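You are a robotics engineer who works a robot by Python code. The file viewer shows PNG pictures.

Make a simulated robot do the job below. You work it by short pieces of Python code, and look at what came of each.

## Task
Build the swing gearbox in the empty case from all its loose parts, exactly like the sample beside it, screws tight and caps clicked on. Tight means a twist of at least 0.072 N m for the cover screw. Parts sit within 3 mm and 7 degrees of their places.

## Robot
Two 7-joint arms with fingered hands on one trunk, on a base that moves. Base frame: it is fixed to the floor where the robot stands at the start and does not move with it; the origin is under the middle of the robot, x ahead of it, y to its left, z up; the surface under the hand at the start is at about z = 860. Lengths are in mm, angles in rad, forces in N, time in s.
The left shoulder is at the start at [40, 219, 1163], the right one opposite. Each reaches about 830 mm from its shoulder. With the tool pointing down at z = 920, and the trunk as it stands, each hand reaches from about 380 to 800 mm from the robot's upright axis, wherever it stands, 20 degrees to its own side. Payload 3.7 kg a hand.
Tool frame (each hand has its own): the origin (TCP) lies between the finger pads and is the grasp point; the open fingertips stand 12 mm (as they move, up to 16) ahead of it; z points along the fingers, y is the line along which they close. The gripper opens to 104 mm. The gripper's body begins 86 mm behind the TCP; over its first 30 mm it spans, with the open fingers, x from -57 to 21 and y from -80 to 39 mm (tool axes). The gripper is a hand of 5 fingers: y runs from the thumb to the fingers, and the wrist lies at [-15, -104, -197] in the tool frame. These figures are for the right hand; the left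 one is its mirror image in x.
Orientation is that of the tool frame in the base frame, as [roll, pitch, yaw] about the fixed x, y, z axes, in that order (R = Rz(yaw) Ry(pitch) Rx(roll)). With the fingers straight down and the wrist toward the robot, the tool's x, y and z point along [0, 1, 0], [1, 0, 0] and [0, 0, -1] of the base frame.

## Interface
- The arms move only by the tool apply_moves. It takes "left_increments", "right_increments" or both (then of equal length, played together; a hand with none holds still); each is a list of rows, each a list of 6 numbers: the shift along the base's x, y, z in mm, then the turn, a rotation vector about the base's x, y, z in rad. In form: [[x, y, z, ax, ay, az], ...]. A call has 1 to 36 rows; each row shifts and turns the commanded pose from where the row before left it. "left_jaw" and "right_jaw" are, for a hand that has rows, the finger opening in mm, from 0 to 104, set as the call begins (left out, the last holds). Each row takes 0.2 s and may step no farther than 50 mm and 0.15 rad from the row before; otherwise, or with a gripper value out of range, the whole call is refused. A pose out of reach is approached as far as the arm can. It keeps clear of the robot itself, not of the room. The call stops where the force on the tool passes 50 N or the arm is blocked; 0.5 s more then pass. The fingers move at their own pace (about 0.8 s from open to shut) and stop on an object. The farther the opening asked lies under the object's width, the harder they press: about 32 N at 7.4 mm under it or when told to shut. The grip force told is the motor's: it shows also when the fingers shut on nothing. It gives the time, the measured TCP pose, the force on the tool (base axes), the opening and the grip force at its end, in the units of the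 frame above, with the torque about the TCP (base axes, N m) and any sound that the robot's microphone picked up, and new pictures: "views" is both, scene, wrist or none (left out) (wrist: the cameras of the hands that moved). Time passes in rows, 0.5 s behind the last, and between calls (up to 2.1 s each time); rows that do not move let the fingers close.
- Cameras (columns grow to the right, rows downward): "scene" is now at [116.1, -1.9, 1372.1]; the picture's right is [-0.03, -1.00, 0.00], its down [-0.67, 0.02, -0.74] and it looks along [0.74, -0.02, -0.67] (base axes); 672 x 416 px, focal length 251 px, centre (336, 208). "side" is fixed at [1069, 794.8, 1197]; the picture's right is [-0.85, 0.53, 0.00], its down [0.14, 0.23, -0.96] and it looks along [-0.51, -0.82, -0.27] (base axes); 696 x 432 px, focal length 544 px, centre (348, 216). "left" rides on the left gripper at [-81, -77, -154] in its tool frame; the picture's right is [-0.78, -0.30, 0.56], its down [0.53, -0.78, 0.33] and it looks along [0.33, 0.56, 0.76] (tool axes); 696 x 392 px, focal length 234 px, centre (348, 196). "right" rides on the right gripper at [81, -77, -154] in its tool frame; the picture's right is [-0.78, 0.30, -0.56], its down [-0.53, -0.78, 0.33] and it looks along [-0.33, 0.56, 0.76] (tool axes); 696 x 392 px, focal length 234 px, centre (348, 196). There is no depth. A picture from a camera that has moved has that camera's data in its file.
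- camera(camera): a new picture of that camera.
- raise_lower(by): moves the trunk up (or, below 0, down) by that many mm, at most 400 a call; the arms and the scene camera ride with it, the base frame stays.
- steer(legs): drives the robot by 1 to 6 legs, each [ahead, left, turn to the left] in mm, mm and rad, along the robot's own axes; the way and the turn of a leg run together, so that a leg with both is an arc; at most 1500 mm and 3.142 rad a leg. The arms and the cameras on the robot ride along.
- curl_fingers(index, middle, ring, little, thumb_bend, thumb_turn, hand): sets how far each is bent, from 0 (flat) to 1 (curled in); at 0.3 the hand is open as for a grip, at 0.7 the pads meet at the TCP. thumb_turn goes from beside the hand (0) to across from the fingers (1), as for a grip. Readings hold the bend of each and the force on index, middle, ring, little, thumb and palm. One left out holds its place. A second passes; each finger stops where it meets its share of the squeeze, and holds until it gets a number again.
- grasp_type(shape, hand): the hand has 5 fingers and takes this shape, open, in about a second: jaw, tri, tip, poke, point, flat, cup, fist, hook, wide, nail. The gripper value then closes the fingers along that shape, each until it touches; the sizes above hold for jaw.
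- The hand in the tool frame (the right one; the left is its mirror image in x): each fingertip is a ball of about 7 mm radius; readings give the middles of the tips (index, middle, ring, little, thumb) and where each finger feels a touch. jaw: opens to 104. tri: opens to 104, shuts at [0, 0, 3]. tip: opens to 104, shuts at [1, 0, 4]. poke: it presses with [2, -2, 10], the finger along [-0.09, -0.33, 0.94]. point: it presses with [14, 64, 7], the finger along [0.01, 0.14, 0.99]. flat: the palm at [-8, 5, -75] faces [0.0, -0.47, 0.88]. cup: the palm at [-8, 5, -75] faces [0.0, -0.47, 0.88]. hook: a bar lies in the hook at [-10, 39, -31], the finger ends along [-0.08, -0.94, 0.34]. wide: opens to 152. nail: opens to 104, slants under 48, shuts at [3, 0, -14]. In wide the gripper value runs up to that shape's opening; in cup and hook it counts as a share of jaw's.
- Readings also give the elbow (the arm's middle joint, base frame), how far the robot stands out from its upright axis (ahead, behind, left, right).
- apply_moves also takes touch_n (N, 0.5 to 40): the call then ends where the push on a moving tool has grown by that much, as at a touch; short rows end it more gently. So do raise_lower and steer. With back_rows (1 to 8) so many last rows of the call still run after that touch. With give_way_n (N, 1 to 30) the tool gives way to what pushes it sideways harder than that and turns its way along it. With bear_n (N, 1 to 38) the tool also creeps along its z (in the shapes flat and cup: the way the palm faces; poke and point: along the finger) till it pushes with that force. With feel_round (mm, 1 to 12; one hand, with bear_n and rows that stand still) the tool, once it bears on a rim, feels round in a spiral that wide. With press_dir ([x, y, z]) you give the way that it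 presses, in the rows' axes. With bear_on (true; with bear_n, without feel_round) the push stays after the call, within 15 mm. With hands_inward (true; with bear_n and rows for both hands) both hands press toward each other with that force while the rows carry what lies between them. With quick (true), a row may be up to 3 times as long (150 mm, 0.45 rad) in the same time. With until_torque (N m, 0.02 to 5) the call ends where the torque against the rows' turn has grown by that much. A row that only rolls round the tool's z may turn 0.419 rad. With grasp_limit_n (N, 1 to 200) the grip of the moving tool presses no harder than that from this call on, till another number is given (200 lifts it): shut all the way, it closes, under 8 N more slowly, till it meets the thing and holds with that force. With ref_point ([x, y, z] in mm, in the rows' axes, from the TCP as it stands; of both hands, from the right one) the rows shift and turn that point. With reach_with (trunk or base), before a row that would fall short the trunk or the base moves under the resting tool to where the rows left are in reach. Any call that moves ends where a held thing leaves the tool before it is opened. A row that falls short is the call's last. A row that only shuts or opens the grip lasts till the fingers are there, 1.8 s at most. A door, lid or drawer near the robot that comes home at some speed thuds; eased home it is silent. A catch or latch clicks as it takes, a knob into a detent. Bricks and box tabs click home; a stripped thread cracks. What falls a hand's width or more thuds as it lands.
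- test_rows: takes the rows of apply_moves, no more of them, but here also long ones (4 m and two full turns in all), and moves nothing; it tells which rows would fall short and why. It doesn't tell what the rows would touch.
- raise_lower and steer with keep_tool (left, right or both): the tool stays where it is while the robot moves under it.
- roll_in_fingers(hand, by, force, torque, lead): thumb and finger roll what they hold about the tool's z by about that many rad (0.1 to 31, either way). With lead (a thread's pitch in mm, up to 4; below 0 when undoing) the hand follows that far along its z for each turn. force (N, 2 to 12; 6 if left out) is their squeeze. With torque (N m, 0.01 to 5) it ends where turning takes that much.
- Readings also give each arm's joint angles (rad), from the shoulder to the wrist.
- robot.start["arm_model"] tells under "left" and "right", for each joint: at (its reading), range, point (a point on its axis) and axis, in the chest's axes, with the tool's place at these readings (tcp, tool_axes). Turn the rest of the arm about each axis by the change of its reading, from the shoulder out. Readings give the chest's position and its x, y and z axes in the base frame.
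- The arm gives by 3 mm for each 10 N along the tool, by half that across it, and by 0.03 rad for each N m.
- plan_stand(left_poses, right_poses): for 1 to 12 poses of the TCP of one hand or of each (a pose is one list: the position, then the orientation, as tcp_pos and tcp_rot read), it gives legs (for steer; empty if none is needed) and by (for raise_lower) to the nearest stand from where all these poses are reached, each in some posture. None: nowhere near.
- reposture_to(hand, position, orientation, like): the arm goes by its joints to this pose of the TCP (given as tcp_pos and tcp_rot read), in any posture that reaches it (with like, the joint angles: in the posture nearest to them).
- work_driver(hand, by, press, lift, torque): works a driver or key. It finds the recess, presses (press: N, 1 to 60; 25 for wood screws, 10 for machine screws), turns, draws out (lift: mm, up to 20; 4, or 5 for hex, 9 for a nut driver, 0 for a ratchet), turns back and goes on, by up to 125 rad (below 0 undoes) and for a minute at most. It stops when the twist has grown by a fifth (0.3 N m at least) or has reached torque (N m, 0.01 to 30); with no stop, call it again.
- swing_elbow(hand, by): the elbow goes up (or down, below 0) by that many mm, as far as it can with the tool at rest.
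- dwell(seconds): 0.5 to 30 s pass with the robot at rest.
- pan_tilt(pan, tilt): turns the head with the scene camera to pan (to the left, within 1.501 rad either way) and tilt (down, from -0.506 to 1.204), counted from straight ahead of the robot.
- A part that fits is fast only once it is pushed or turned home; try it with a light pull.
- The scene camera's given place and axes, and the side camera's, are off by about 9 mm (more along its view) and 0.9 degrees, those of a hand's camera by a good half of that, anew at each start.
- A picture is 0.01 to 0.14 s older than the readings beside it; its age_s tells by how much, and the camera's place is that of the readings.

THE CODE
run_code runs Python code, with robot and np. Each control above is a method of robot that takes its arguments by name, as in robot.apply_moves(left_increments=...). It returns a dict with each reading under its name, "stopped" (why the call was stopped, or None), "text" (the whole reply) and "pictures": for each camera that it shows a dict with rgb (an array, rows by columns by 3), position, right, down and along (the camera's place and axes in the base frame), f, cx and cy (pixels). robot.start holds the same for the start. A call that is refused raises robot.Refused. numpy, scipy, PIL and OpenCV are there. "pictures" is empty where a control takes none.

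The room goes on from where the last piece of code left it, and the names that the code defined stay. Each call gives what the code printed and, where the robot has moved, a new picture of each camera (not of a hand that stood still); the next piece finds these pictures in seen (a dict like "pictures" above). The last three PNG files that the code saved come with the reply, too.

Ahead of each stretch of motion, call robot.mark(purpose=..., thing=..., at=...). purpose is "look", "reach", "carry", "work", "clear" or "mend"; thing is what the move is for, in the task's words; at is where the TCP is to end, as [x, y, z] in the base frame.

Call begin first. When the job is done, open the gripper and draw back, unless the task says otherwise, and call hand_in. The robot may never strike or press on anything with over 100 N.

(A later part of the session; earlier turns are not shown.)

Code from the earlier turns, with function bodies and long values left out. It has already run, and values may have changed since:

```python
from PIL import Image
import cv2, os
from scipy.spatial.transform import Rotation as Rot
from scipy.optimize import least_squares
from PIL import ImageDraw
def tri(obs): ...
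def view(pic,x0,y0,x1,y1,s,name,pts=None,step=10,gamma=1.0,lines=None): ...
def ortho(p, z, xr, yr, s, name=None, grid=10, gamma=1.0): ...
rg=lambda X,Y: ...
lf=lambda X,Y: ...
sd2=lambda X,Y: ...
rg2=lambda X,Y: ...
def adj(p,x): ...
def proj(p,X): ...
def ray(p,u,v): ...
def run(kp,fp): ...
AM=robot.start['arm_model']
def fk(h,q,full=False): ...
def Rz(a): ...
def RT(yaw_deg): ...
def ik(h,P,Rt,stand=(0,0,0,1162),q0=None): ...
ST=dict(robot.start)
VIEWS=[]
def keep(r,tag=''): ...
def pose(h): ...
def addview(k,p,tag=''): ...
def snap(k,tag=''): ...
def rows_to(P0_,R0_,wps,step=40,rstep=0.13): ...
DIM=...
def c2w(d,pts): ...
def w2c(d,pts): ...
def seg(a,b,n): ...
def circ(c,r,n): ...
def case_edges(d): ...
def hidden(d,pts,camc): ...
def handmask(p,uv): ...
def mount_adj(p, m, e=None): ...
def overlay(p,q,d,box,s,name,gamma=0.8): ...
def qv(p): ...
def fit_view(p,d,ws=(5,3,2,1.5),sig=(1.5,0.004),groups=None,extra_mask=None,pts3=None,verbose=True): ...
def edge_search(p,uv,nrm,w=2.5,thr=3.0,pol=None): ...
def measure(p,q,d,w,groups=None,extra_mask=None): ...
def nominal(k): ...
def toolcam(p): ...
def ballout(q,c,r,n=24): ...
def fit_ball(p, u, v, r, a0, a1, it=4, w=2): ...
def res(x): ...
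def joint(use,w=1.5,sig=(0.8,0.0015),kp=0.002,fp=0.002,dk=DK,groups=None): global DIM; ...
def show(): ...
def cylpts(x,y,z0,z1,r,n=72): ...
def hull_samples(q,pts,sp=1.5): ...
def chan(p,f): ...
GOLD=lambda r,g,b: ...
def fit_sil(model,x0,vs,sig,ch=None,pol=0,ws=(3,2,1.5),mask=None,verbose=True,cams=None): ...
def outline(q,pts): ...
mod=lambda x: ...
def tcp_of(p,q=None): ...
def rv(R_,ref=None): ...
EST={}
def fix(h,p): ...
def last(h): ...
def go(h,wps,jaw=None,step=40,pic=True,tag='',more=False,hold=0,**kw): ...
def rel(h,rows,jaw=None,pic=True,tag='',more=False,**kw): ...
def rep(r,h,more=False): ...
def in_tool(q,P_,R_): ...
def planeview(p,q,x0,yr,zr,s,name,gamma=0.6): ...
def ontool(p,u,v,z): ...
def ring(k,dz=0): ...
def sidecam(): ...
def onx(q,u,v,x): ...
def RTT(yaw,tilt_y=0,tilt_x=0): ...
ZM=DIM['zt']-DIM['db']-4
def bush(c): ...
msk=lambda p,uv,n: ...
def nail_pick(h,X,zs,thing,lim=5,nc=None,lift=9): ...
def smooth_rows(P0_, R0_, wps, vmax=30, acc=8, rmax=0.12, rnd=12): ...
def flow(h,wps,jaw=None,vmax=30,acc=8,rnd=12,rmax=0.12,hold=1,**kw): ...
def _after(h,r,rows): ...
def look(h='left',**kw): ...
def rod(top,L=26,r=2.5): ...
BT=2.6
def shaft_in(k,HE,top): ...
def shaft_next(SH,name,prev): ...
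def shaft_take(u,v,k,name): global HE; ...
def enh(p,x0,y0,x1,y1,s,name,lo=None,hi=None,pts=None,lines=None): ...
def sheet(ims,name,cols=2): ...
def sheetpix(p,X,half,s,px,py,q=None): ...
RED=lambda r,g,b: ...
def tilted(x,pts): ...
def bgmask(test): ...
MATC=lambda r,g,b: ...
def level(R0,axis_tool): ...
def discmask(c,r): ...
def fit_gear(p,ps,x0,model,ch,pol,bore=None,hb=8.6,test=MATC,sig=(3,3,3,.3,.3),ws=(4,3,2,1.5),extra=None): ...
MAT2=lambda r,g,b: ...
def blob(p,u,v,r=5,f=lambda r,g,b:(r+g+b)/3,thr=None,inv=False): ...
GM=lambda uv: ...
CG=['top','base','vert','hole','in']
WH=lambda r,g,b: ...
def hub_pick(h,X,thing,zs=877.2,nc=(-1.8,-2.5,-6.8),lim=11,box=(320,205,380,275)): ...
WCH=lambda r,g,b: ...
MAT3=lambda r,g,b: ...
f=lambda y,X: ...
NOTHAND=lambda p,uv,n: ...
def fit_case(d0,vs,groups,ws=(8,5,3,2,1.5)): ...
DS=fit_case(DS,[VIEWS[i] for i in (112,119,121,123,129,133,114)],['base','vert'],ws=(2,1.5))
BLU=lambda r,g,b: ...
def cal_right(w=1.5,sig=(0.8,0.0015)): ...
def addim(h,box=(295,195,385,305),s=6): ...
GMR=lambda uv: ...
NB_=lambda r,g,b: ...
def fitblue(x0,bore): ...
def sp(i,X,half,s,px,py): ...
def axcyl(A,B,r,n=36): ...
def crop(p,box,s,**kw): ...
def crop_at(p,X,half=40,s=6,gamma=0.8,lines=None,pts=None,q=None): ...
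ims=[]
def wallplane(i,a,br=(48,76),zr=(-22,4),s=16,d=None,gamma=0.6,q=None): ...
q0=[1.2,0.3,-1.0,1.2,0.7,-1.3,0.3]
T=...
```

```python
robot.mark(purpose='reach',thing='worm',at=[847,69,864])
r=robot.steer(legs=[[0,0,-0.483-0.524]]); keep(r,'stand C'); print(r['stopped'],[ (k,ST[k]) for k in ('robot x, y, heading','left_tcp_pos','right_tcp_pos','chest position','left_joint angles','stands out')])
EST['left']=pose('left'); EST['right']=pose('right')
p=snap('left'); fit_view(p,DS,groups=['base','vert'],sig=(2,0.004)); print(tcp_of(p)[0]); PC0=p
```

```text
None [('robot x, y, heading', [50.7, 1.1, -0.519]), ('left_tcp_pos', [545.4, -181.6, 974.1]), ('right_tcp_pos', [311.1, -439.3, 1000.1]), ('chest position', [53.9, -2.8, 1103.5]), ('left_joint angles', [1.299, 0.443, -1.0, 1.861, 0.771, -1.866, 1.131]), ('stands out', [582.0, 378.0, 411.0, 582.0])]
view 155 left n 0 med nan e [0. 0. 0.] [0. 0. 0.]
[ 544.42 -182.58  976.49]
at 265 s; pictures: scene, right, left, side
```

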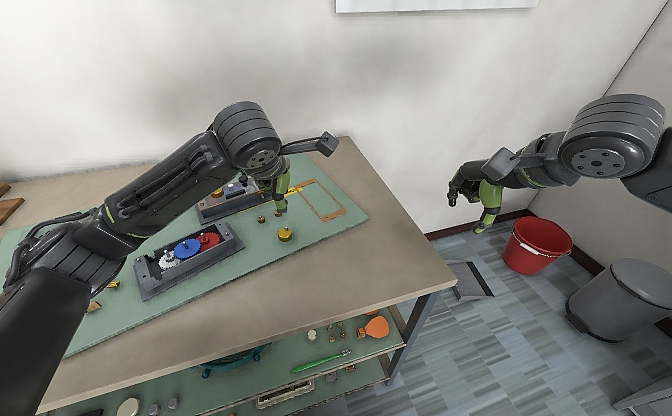

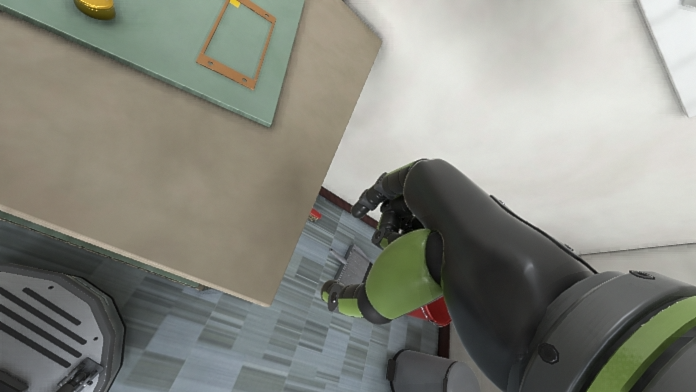

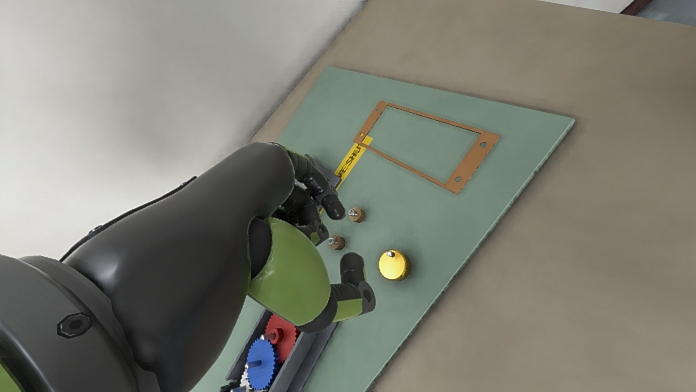

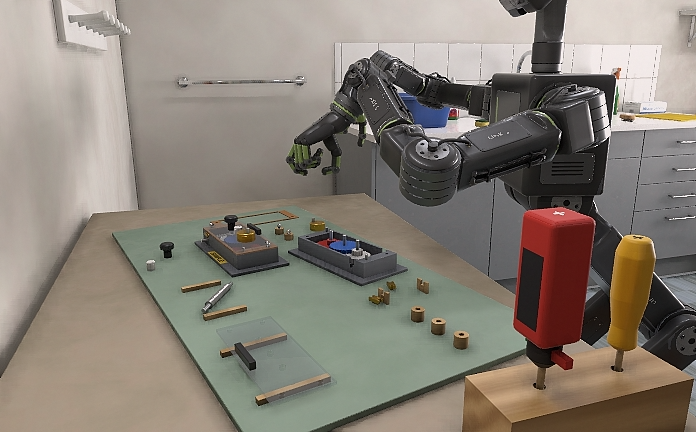

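```python
PR_G=snap('right')
WA=np.array([806.5,27.5,875.9]);WB=np.array([876,99.5,875.9]); wu=(WB-WA)/np.linalg.norm(WB-WA); WC=(WA+WB)/2
Rg=RT(-44); tg=np.r_[(WC+9*wu)[:2],ZM]-Rg@np.array([-2.7,-1.5,-6.8]); P_,R_=EST['left']
r=flow('left',[(tg+[-60,-25,100],Rg),(tg+[0,0,45],None),(tg+[0,0,22],None)],jaw=22,vmax=42,acc=10,rnd=25,hold=2,tag='over worm')
p=last('left'); fit_view(p,DS,groups=['base','vert'],sig=(0.8,0.0015)); fix('left',p); q=qv(p)
def wormlines(q,C,u): return [outline(q,axcyl(C-50*u,C-32*u,3)),outline(q,axcyl(C+32*u,C+50*u,3)),outline(q,axcyl(C-32*u,C+32*u,5.5))]
view(p,290,160,470,300,6,'a.png',gamma=0.8,lines=wormlines(q,WC,wu))
```

```text
rows 16
left t 268.9 stop None tcp [850.1  71.1 886. ] rot [  0.04  -0.05 -43.59] F [-0.3, -0.8, 0.2] M [0.0, -0.01, 0.03] gap 21.8 grip 0.1 ff [0.0, 0.1, 0.0, 0.1, 0.0, 0.1] tips [-2.6, 17.0, -12.7] [-3.2, -19.0, -14.9]
  extra {'left_mean force': [0.08, -0.29, 0.08], 'right_mean force': [0.0, -0.03, 0.15]}
   est [850.45  71.1  886.02] [ -0.01   0.04 -43.75] cmd [850.46  70.88 885.57]
view 157 left n 42 med 0.25 e [ 0.89 -0.78 -0.01] [-0.82 -1.68  0.69]
fix left [851.93  70.58 886.78] [ -0.08   0.08 -43.55]
at 269 s; pictures: scene, left, side, a.png
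```

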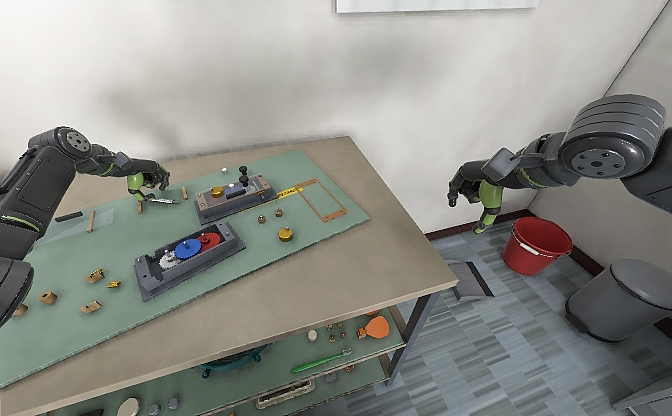

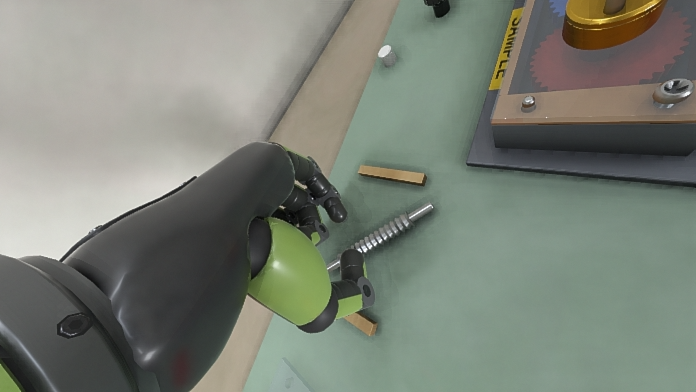

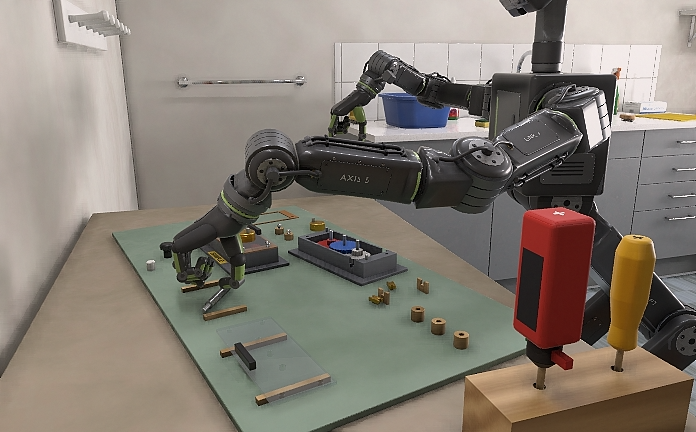

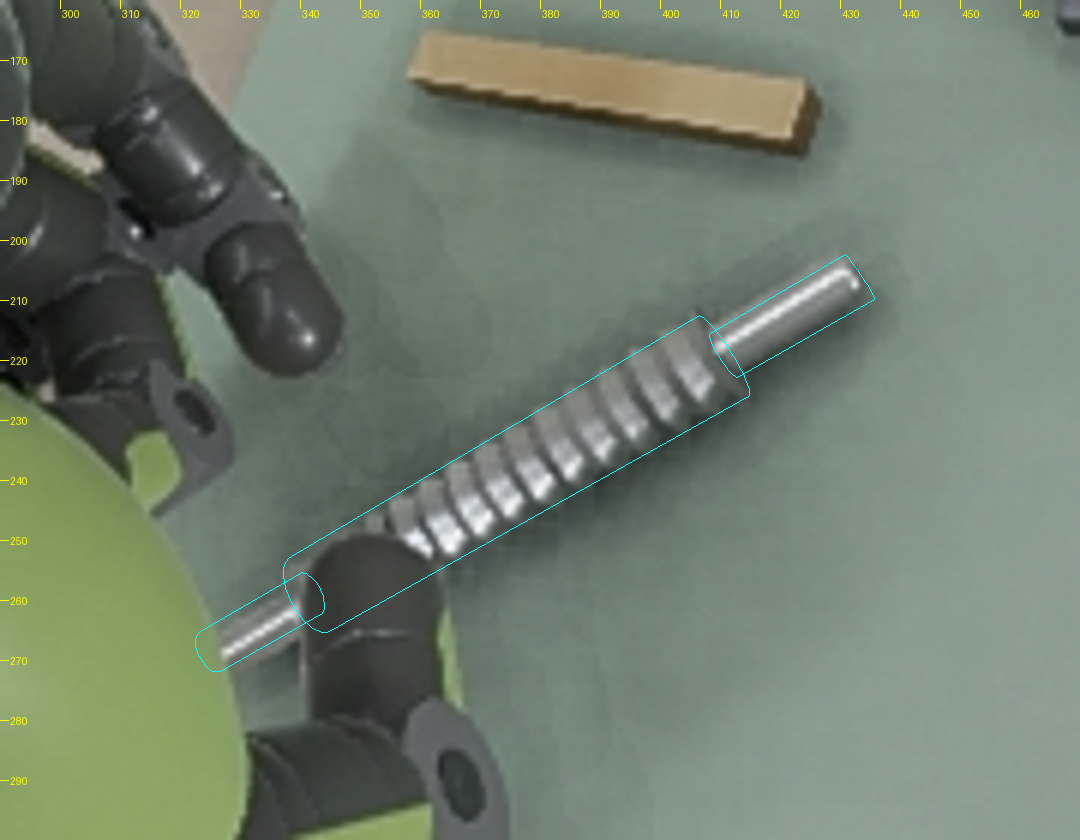

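```python
def hub_pick(h,X,thing,zs=877.2,nc=(-1.8,-2.5,-6.8),lim=11,box=(320,205,380,275),s=10,lift=8,bear=2):
    P_,R_=EST[h]; d=np.r_[X[:2],zs]-R_@np.array(nc)-P_; print(X,d); ims=[]
    def add(): ims.append(crop(last(h),box,s,gamma=0.7,step=10))
    r=rel(h,[[d[0],d[1],-7],[0,0,d[2]+7+3],[0,0,-2.5],[0,0,0]],tag='nail down'); add()
    r=rel(h,[[0,0,0]]*7,jaw=0,grasp_limit_n=lim,bear_n=bear,tag='nail shut'); add()
    robot.mark(purpose='carry',thing=thing,at=(P_+d+[0,0,lift]).round().tolist())
    r=rel(h,[[0,0,2],[0,0,(lift-2)/2],[0,0,(lift-2)/2]],tag='nail lift'); add()
    sheet(ims,'a.png',3)
hub_pick('left',WC+9*wu,'worm',zs=ZM,nc=(-2.7,-1.3,-6.8),lim=11,box=(310,185,440,285),s=4.5,lift=12)
view(snap('side'),170,240,260,325,10,'c.png',gamma=0.8)
```

```text
[847.5   69.98 875.9 ] [ -1.64   0.45 -23.21]
left t 270.1 stop None tcp [848.9  71.6 863.4] rot [  0.02  -0.11 -43.59] F [0.1, 0.2, 0.4] M [0.01, -0.01, 0.0] gap 22.1 grip 0.0 ff [0.5, 0.0, 0.0, 0.0, 0.0, 0.1] tips [-2.9, 17.4, -14.5] [-3.2, -19.0, -14.9]
  extra {'left_touch': [[-5.7, 14.3, -6.0], None, None, None, None]}
   est [849.04  70.92 863.72] [ -0.06   0.02 -43.59] cmd [850.29  71.03 864.07]
left t 272.9 stop None tcp [849.1  71.5 863.3] rot [  0.02  -0.11 -43.59] F [0.3, 0.1, 2.0] M [0.02, 0.01, 0.02] gap 5.5 grip 10.8 ff [9.2, 0.0, 0.0, 0.0, 9.6, 0.1] tips [-4.8, 7.3, -14.0] [-3.3, -12.3, -16.1]
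  extra {'left_mean force': [0.14, 0.19, 2.79], 'left_touch': [[-3.4, 3.2, -13.3], None, None, None, [-3.5, -7.5, -14.2]], 'right_mean force': [-0.17, -0.15, 0.02]}
   est [848.68  70.79 863.51] [ -0.05  -0.01 -43.58] cmd [849.04  70.92 863.72]
left t 274.0 stop None tcp [849.5  70.2 873. ] rot [  0.02  -0.11 -43.59] F [0.9, 0.2, 0.1] M [0.01, -0.03, 0.0] gap 5.1 grip 10.9 ff [8.7, 0.1, 0.0, 0.0, 8.3, 0.1] tips [-4.8, 7.3, -14.0] [-3.3, -12.3, -16.1]
  extra {'left_touch': [[-2.6, 3.2, -12.8], None, None, None, [-1.6, -7.7, -12.8]]}
   est [848.92  70.27 874.4 ] [ -0.03  -0.01 -43.58] cmd [848.68  70.79 875.51]
at 274 s; pictures: scene, left, side, a.png, c.png
```

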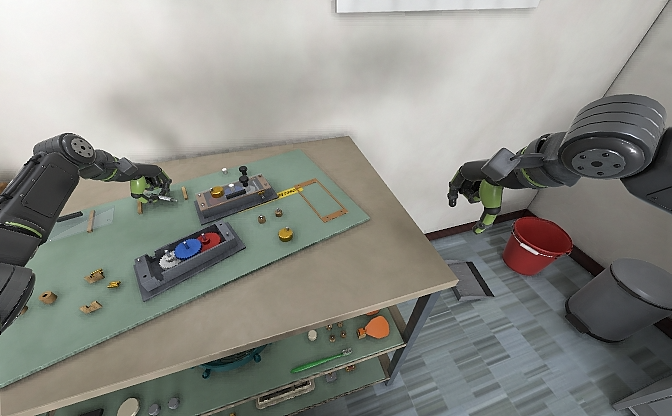

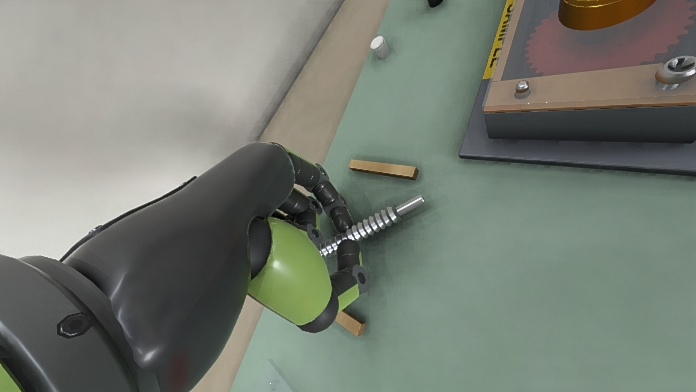

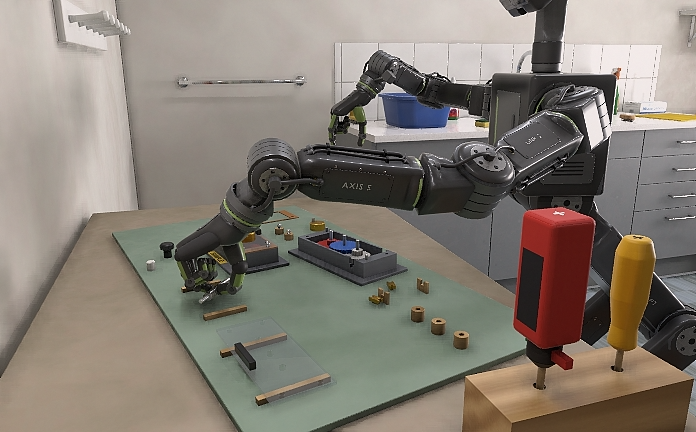

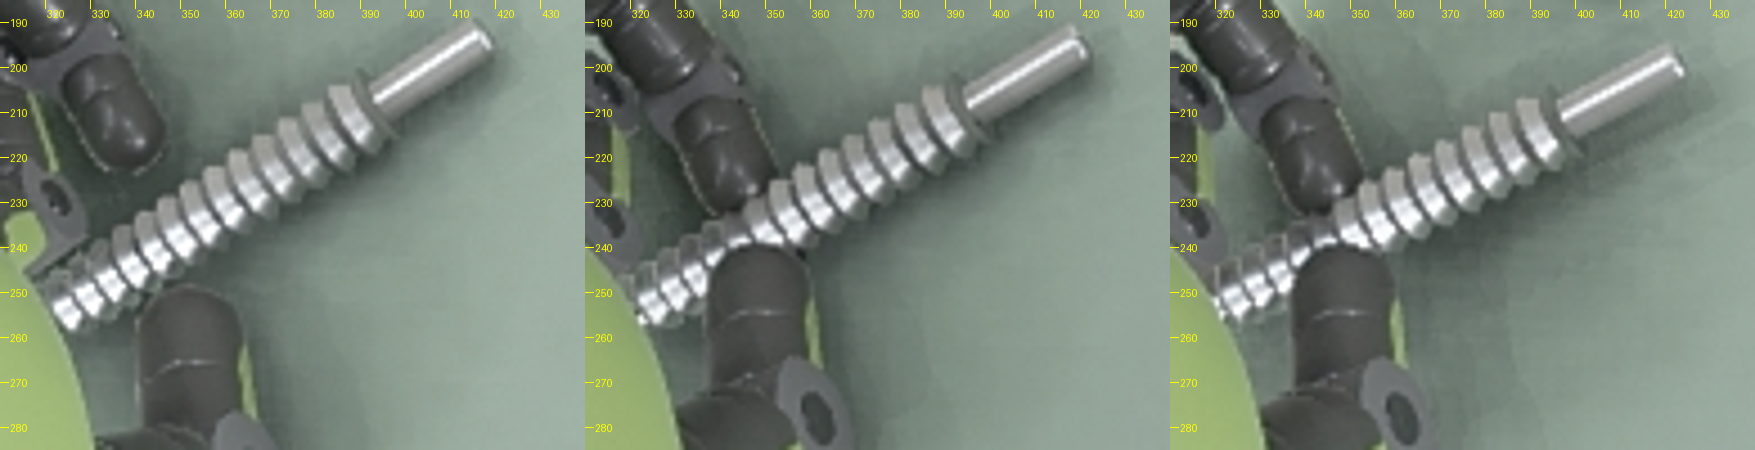

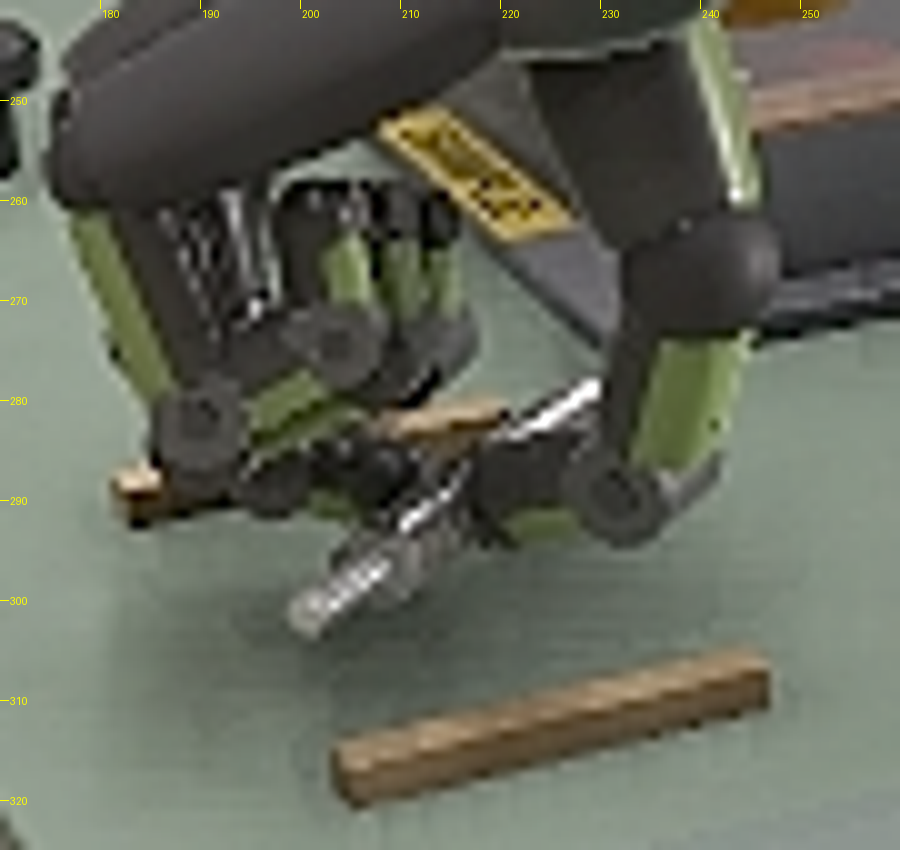

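```python
p=last('left'); ps=VIEWS[-1]; fit_view(p,DS,groups=['base','vert'],sig=(0.8,0.0015)); fix('left',p); P_,R_=EST['left']
enh(p,310,180,440,270,9,'a.png',lo=20,hi=200)
enh(VIEWS[p['id']-1],310,180,440,270,9,'b.png',lo=20,hi=200)
```

```text
view 160 left n 38 med 0.19 e [0.42 0.54 0.73] [-0.45 -1.03  1.21]
fix left [849.22  70.24 875.15] [ -0.06   0.02 -43.5 ]
at 274 s; pictures: a.png, b.png
```

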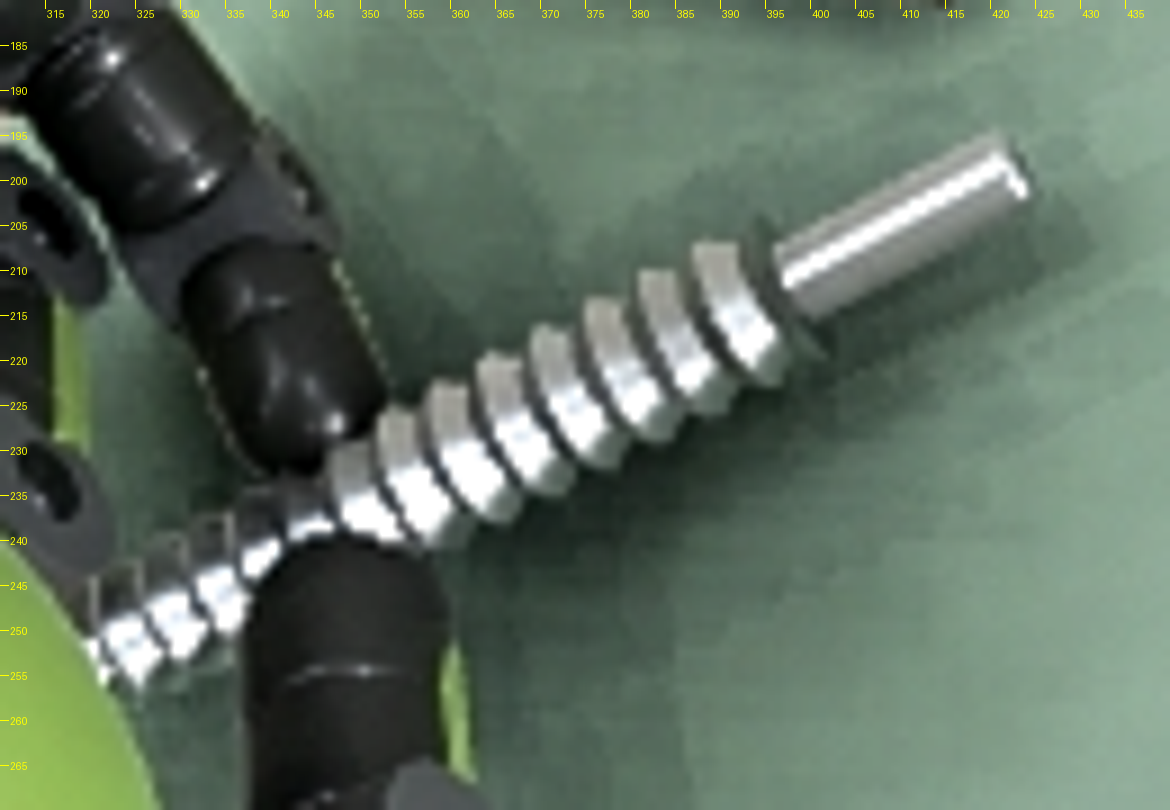

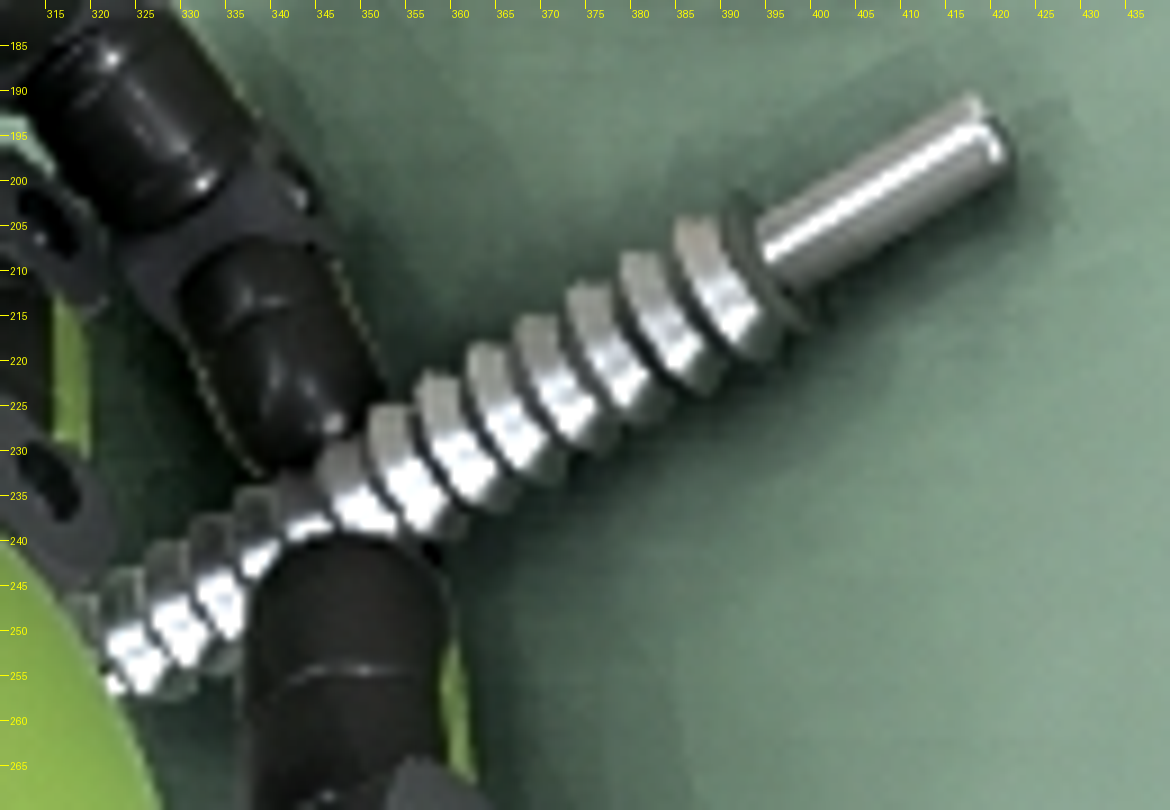

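```python
p0=VIEWS[p['id']-1]; tc=toolcam(p)
E0=ontool(p0,420,194.3,-12.5); F0=ontool(p0,324.5,250.5,-12.5); T0=ontool(p0,395.5,208.5,-12.5); u0=(F0-E0)/np.linalg.norm(F0-E0); print(E0,T0,F0,u0)
PIN=E0+u0*((-3.5-E0[0])/u0[0]); LE=np.linalg.norm(PIN-E0); print(PIN,LE)
def worm_pose(p,e_px,t_px,f_px):
    tc=toolcam(p)
    def ax(y): return PIN+y[:3], Rot.from_rotvec([0,y[3],y[4]]).apply(u0)
    def res(y):
        c,u=ax(y); a,b=proj(tc,[c+10*u,c+30*u]); n=np.array([a[1]-b[1],b[0]-a[0]]); n/=np.linalg.norm(n)
        return np.r_[(proj(tc,c-LE*u)[0]-e_px)/0.4,(proj(tc,c-(LE-np.linalg.norm(T0-E0))*u)[0]-t_px)/0.6,((np.array(f_px)-a)@n)/0.5,y[:3]/[0.4,0.4,0.7],y[3]/0.2,y[4]/0.012]
    o=least_squares(res,np.zeros(5),x_scale=[1,1,1,.02,.02]); c,u=ax(o.x); print(o.x[:3],np.degrees(o.x[3:]),o.fun.round(1)); return c+(50-LE)*u,u
WCt,Wut=worm_pose(p,(422.7,198.3),(398,211.5),(324.5,249.8)); print(WCt,Wut)
ahat=Rz(DIM['th'])[:,0]; bhat=Rz(DIM['th'])[:,1]
def align(R0,u_tool,target):
    a=R0@u_tool; c=np.cross(a,target); s=np.linalg.norm(c); return Rot.from_rotvec(c/max(s,1e-9)*np.arcsin(s)).as_matrix()@R0
Rg=align(RT(-82),Wut,ahat); print(rv(Rg))
WT=c2w(DIM,np.array([[0,61.1,0]]))[0]; tg=WT+[0,0,30]-Rg@WCt
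robot.mark(purpose='carry',thing='worm',at=(tg-[0,0,24]).round().tolist())
r=flow('left',[(P_+[-14,2,42],None),(tg+[45,5,14],Rg),(tg,None)],vmax=24,acc=5,rnd=20,hold=2,tag='worm over slots')
ps=snap('side'); p=last('left')
WM=lambda uv:(np.abs((uv[:,0]-345)*0.47+(uv[:,1]-238)*0.88)<14)&(uv[:,0]<432)
p=look(groups=CG,extra_mask=WM); q=qv(p); P_,R_=EST['left']
view(p,290,150,470,320,6,'a.png',gamma=0.8,lines=wormlines(q,P_+R_@WCt,R_@Wut)); view(ps,325,200,410,280,12,'c.png',gamma=0.8,lines=wormlines(sidecam(),P_+R_@WCt,R_@Wut))
```

```text
[-61.32  -2.2  -12.5 ] [-43.69  -1.62 -12.5 ] [ 17.4   -0.23 -12.5 ] [1.   0.02 0.  ]
[ -3.5   -0.75 -12.5 ] 57.83531250113123
[ 0.15 -0.25  0.3 ] [5.69 0.09] [ 0.1  0.  -0.  -0.4 -0.3  0.4 -0.6  0.4  0.5  0.1]
[-11.14  -1.21 -11.43] [ 0.99  0.03 -0.1 ]
[ -4.67   4.05 -80.37]
rows 18
left t 277.6 stop None tcp [601.   88.3 917.6] rot [ -4.87   4.18 -80.59] F [0.0, 0.3, 0.4] M [0.02, 0.0, 0.0] gap 4.9 grip 10.8 ff [8.2, 0.1, 0.0, 0.1, 7.6, 0.1] tips [-4.8, 7.3, -14.0] [-4.4, -12.4, -16.3]
  extra {'left_mean force': [-0.31, -0.25, 0.09], 'left_touch': [[-4.1, 2.5, -12.3], None, None, None, [-4.4, -7.7, -13.7]], 'right_mean force': [0.25, 0.05, -0.22]}
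   est [601.41  88.11 917.88] [ -4.76   4.14 -80.49] cmd [602.52  88.   918.52]
view 162 left n 158 med 0.15 e [1.67 0.22 0.75] [-0.8  -1.69  0.32]
fix left [602.28  88.18 918.21] [ -4.76   4.09 -80.54]
at 278 s; pictures: scene, left, side, a.png, c.png
```

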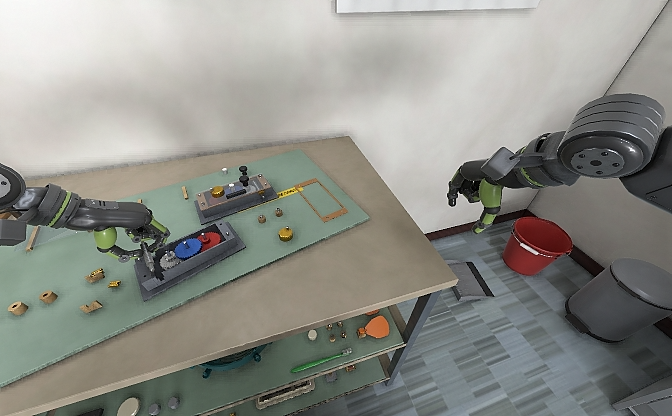

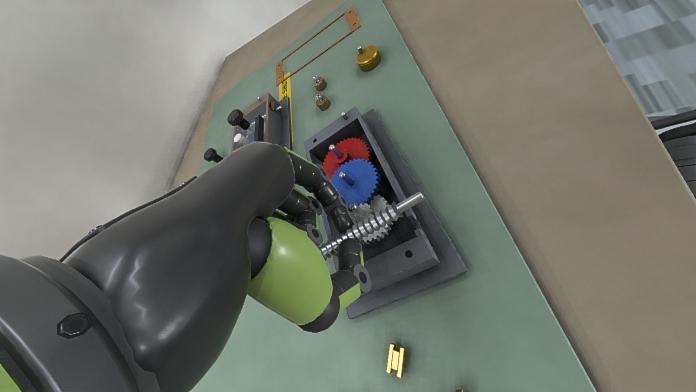

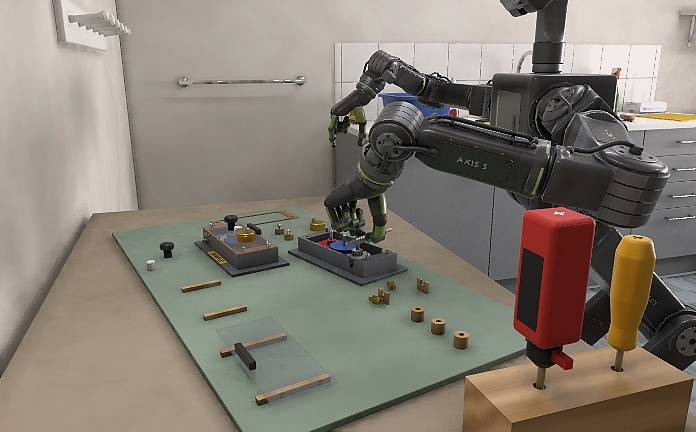

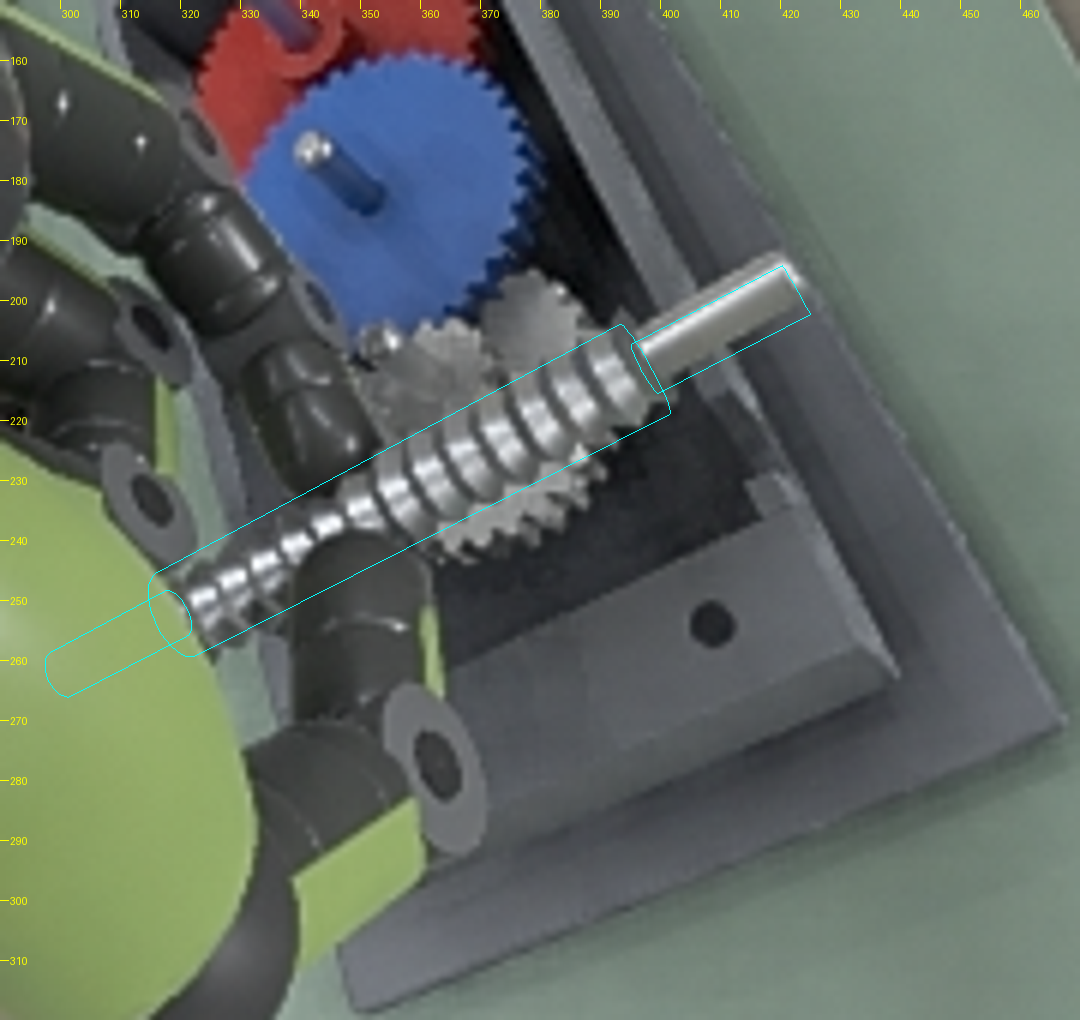

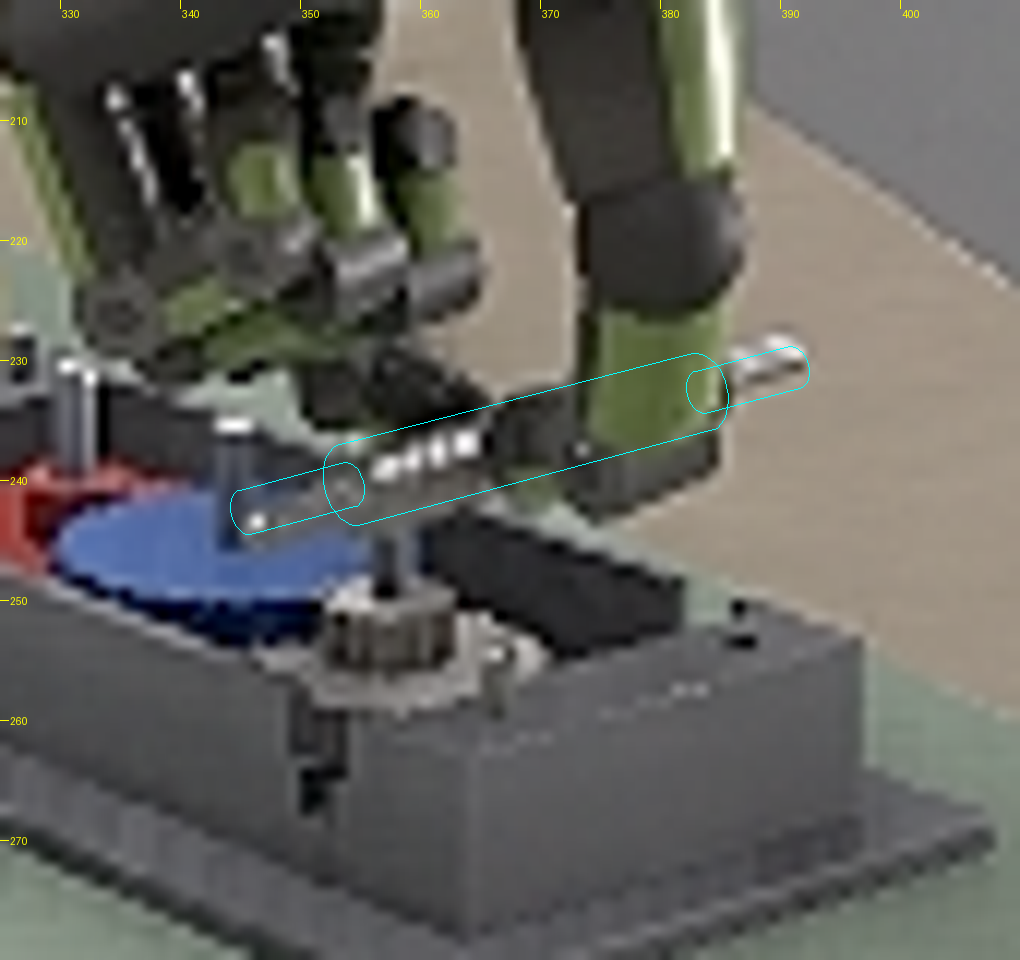

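```python
qs=sidecam()
def res(y):
    c=y[:3]; u=np.array([np.cos(y[3])*np.cos(y[4]),np.sin(y[3])*np.cos(y[4]),np.sin(y[4])]); a,b=proj(q,[c+10*u,c+30*u]); n=np.array([a[1]-b[1],b[0]-a[0]]); n/=np.linalg.norm(n)
    return np.r_[(proj(q,c-50*u)[0]-[421.6,196.4])/0.4,(proj(q,c-32.3*u)[0]-[397.3,210.2])/0.6,((np.array([324.5,250.3])-a)@n)/0.5,(proj(qs,c-49.5*u)[0]-[390.5,229.7])/0.6,(proj(qs,c+50*u)[0]-[346,243.4])/0.6,(c-(P_+R_@WCt))/1.0]
o=least_squares(res,np.r_[P_+R_@WCt,0.14,0],x_scale=[1,1,1,.02,.02]); y=o.x; print(w2c(DIM,y[:3]),np.degrees(y[3]-DIM['th']),np.degrees(y[4]),o.fun.round(1))
wu_=np.array([np.cos(y[3])*np.cos(y[4]),np.sin(y[3])*np.cos(y[4]),np.sin(y[4])]); WCt=R_.T@(y[:3]-P_); Wut=R_.T@wu_
Rg=align(R_,Wut,ahat); tg=WT+[0,0,7]-Rg@WCt; print(rv(Rg))
for nm,X in (('shaft1 top',ring(1,BT+34)),('shaft1 mid',ring(1,BT+24)),('pin top',c2w(DIM,np.array([[22,81,7]]))[0]),('shaft2 top',ring(2,BT+34))): print(nm,Rg.T@(X-tg))
for nm,uv,zs in (('index DIP side',(343,200.5),(-14,-17,-20)),('index PIP side',(323,172),(-30,-35,-40)),('thumb knuckle side',(362.7,277.5),(-20,-23,-26)),('middle PIP side',(315,204),(-28,-32,-36))): print(nm,[ontool(p,*uv,z).round(1) for z in zs])
```

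```text
[[-0.23 61.26 29.9 ]] 0.7443978284813945 -1.38144050428304 [ 0.2  0.  -0.3 -0.2  0.3  0.2  0.2 -0.4 -0.1 -0.  -0.1  0.2]
[ -3.61   3.13 -81.32]
shaft1 top [-12.15  26.95 -20.09]
shaft1 mid [-11.38  26.95 -10.12]
pin top [ 10.94 -20.79 -13.31]
shaft2 top [-12.51  62.   -20.07]
index DIP side [array([-11.3,  26.3, -14. ]), array([-12.7,  24.1, -17. ]), array([-14.2,  21.9, -20. ])]
index PIP side [array([-11.5,  46.8, -30. ]), array([-14.2,  41.8, -35. ]), array([-16.9,  36.7, -40. ])]
thumb knuckle side [array([ -9. , -32.7, -20. ]), array([-10.6, -33.6, -23. ]), array([-12.1, -34.5, -26. ])]
middle PIP side [array([  4.3,  27.9, -28. ]), array([  1.6,  24.6, -32. ]), array([ -1.1,  21.3, -36. ])]
at 278 s; pictures: none, as the robot has not moved
```

```python
Rg=Rot.from_rotvec(-np.radians(20)*ahat).as_matrix()@align(R_,Wut,ahat); tg=WT+[0,0,16]-Rg@WCt
r=flow('left',[(tg,Rg)],vmax=5,acc=2,rmax=0.07,hold=2,tag='worm lower')
ps=snap('side'); p=look(groups=CG,extra_mask=WM); q=qv(p); P_,R_=EST['left']; print(w2c(DIM,P_+R_@WCt),R_@Wut@bhat,(R_@Wut)[2])
view(p,290,150,470,320,6,'a.png',gamma=0.8,lines=wormlines(q,P_+R_@WCt,R_@Wut)); view(ps,325,200,410,280,12,'c.png',gamma=0.8,lines=wormlines(sidecam(),P_+R_@WCt,R_@Wut))
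```

```text
rows 9
left t 279.5 stop None tcp [604.7  85.5 905.5] rot [-18.11 -13.38 -81.28] F [0.4, -0.2, -1.6] M [0.02, -0.02, -0.02] gap 4.9 grip 10.7 ff [8.1, 0.0, 0.0, 0.0, 7.9, 0.0] tips [-4.8, 7.3, -14.0] [-4.4, -12.4, -16.3]
  extra {'left_mean force': [0.09, 0.09, -0.65], 'left_touch': [[-4.3, 3.7, -11.8], None, None, None, [-3.7, -7.2, -13.3]], 'right_mean force': [-0.26, -0.25, 0.26]}
   est [603.52  84.45 905.48] [-18.08 -13.36 -81.25] cmd [603.42  83.81 905.66]
view 164 left n 146 med 0.19 e [ 0.97  0.06 -0.22] [-0.71 -1.16  2.7 ]
fix left [603.85  84.44 905.18] [-18.19 -13.56 -81.14]
[[ 0.51 61.73 15.49]] 0.0005986347390284413 3.8894081741840846e-05
at 280 s; pictures: scene, left, side, a.png, c.png
```

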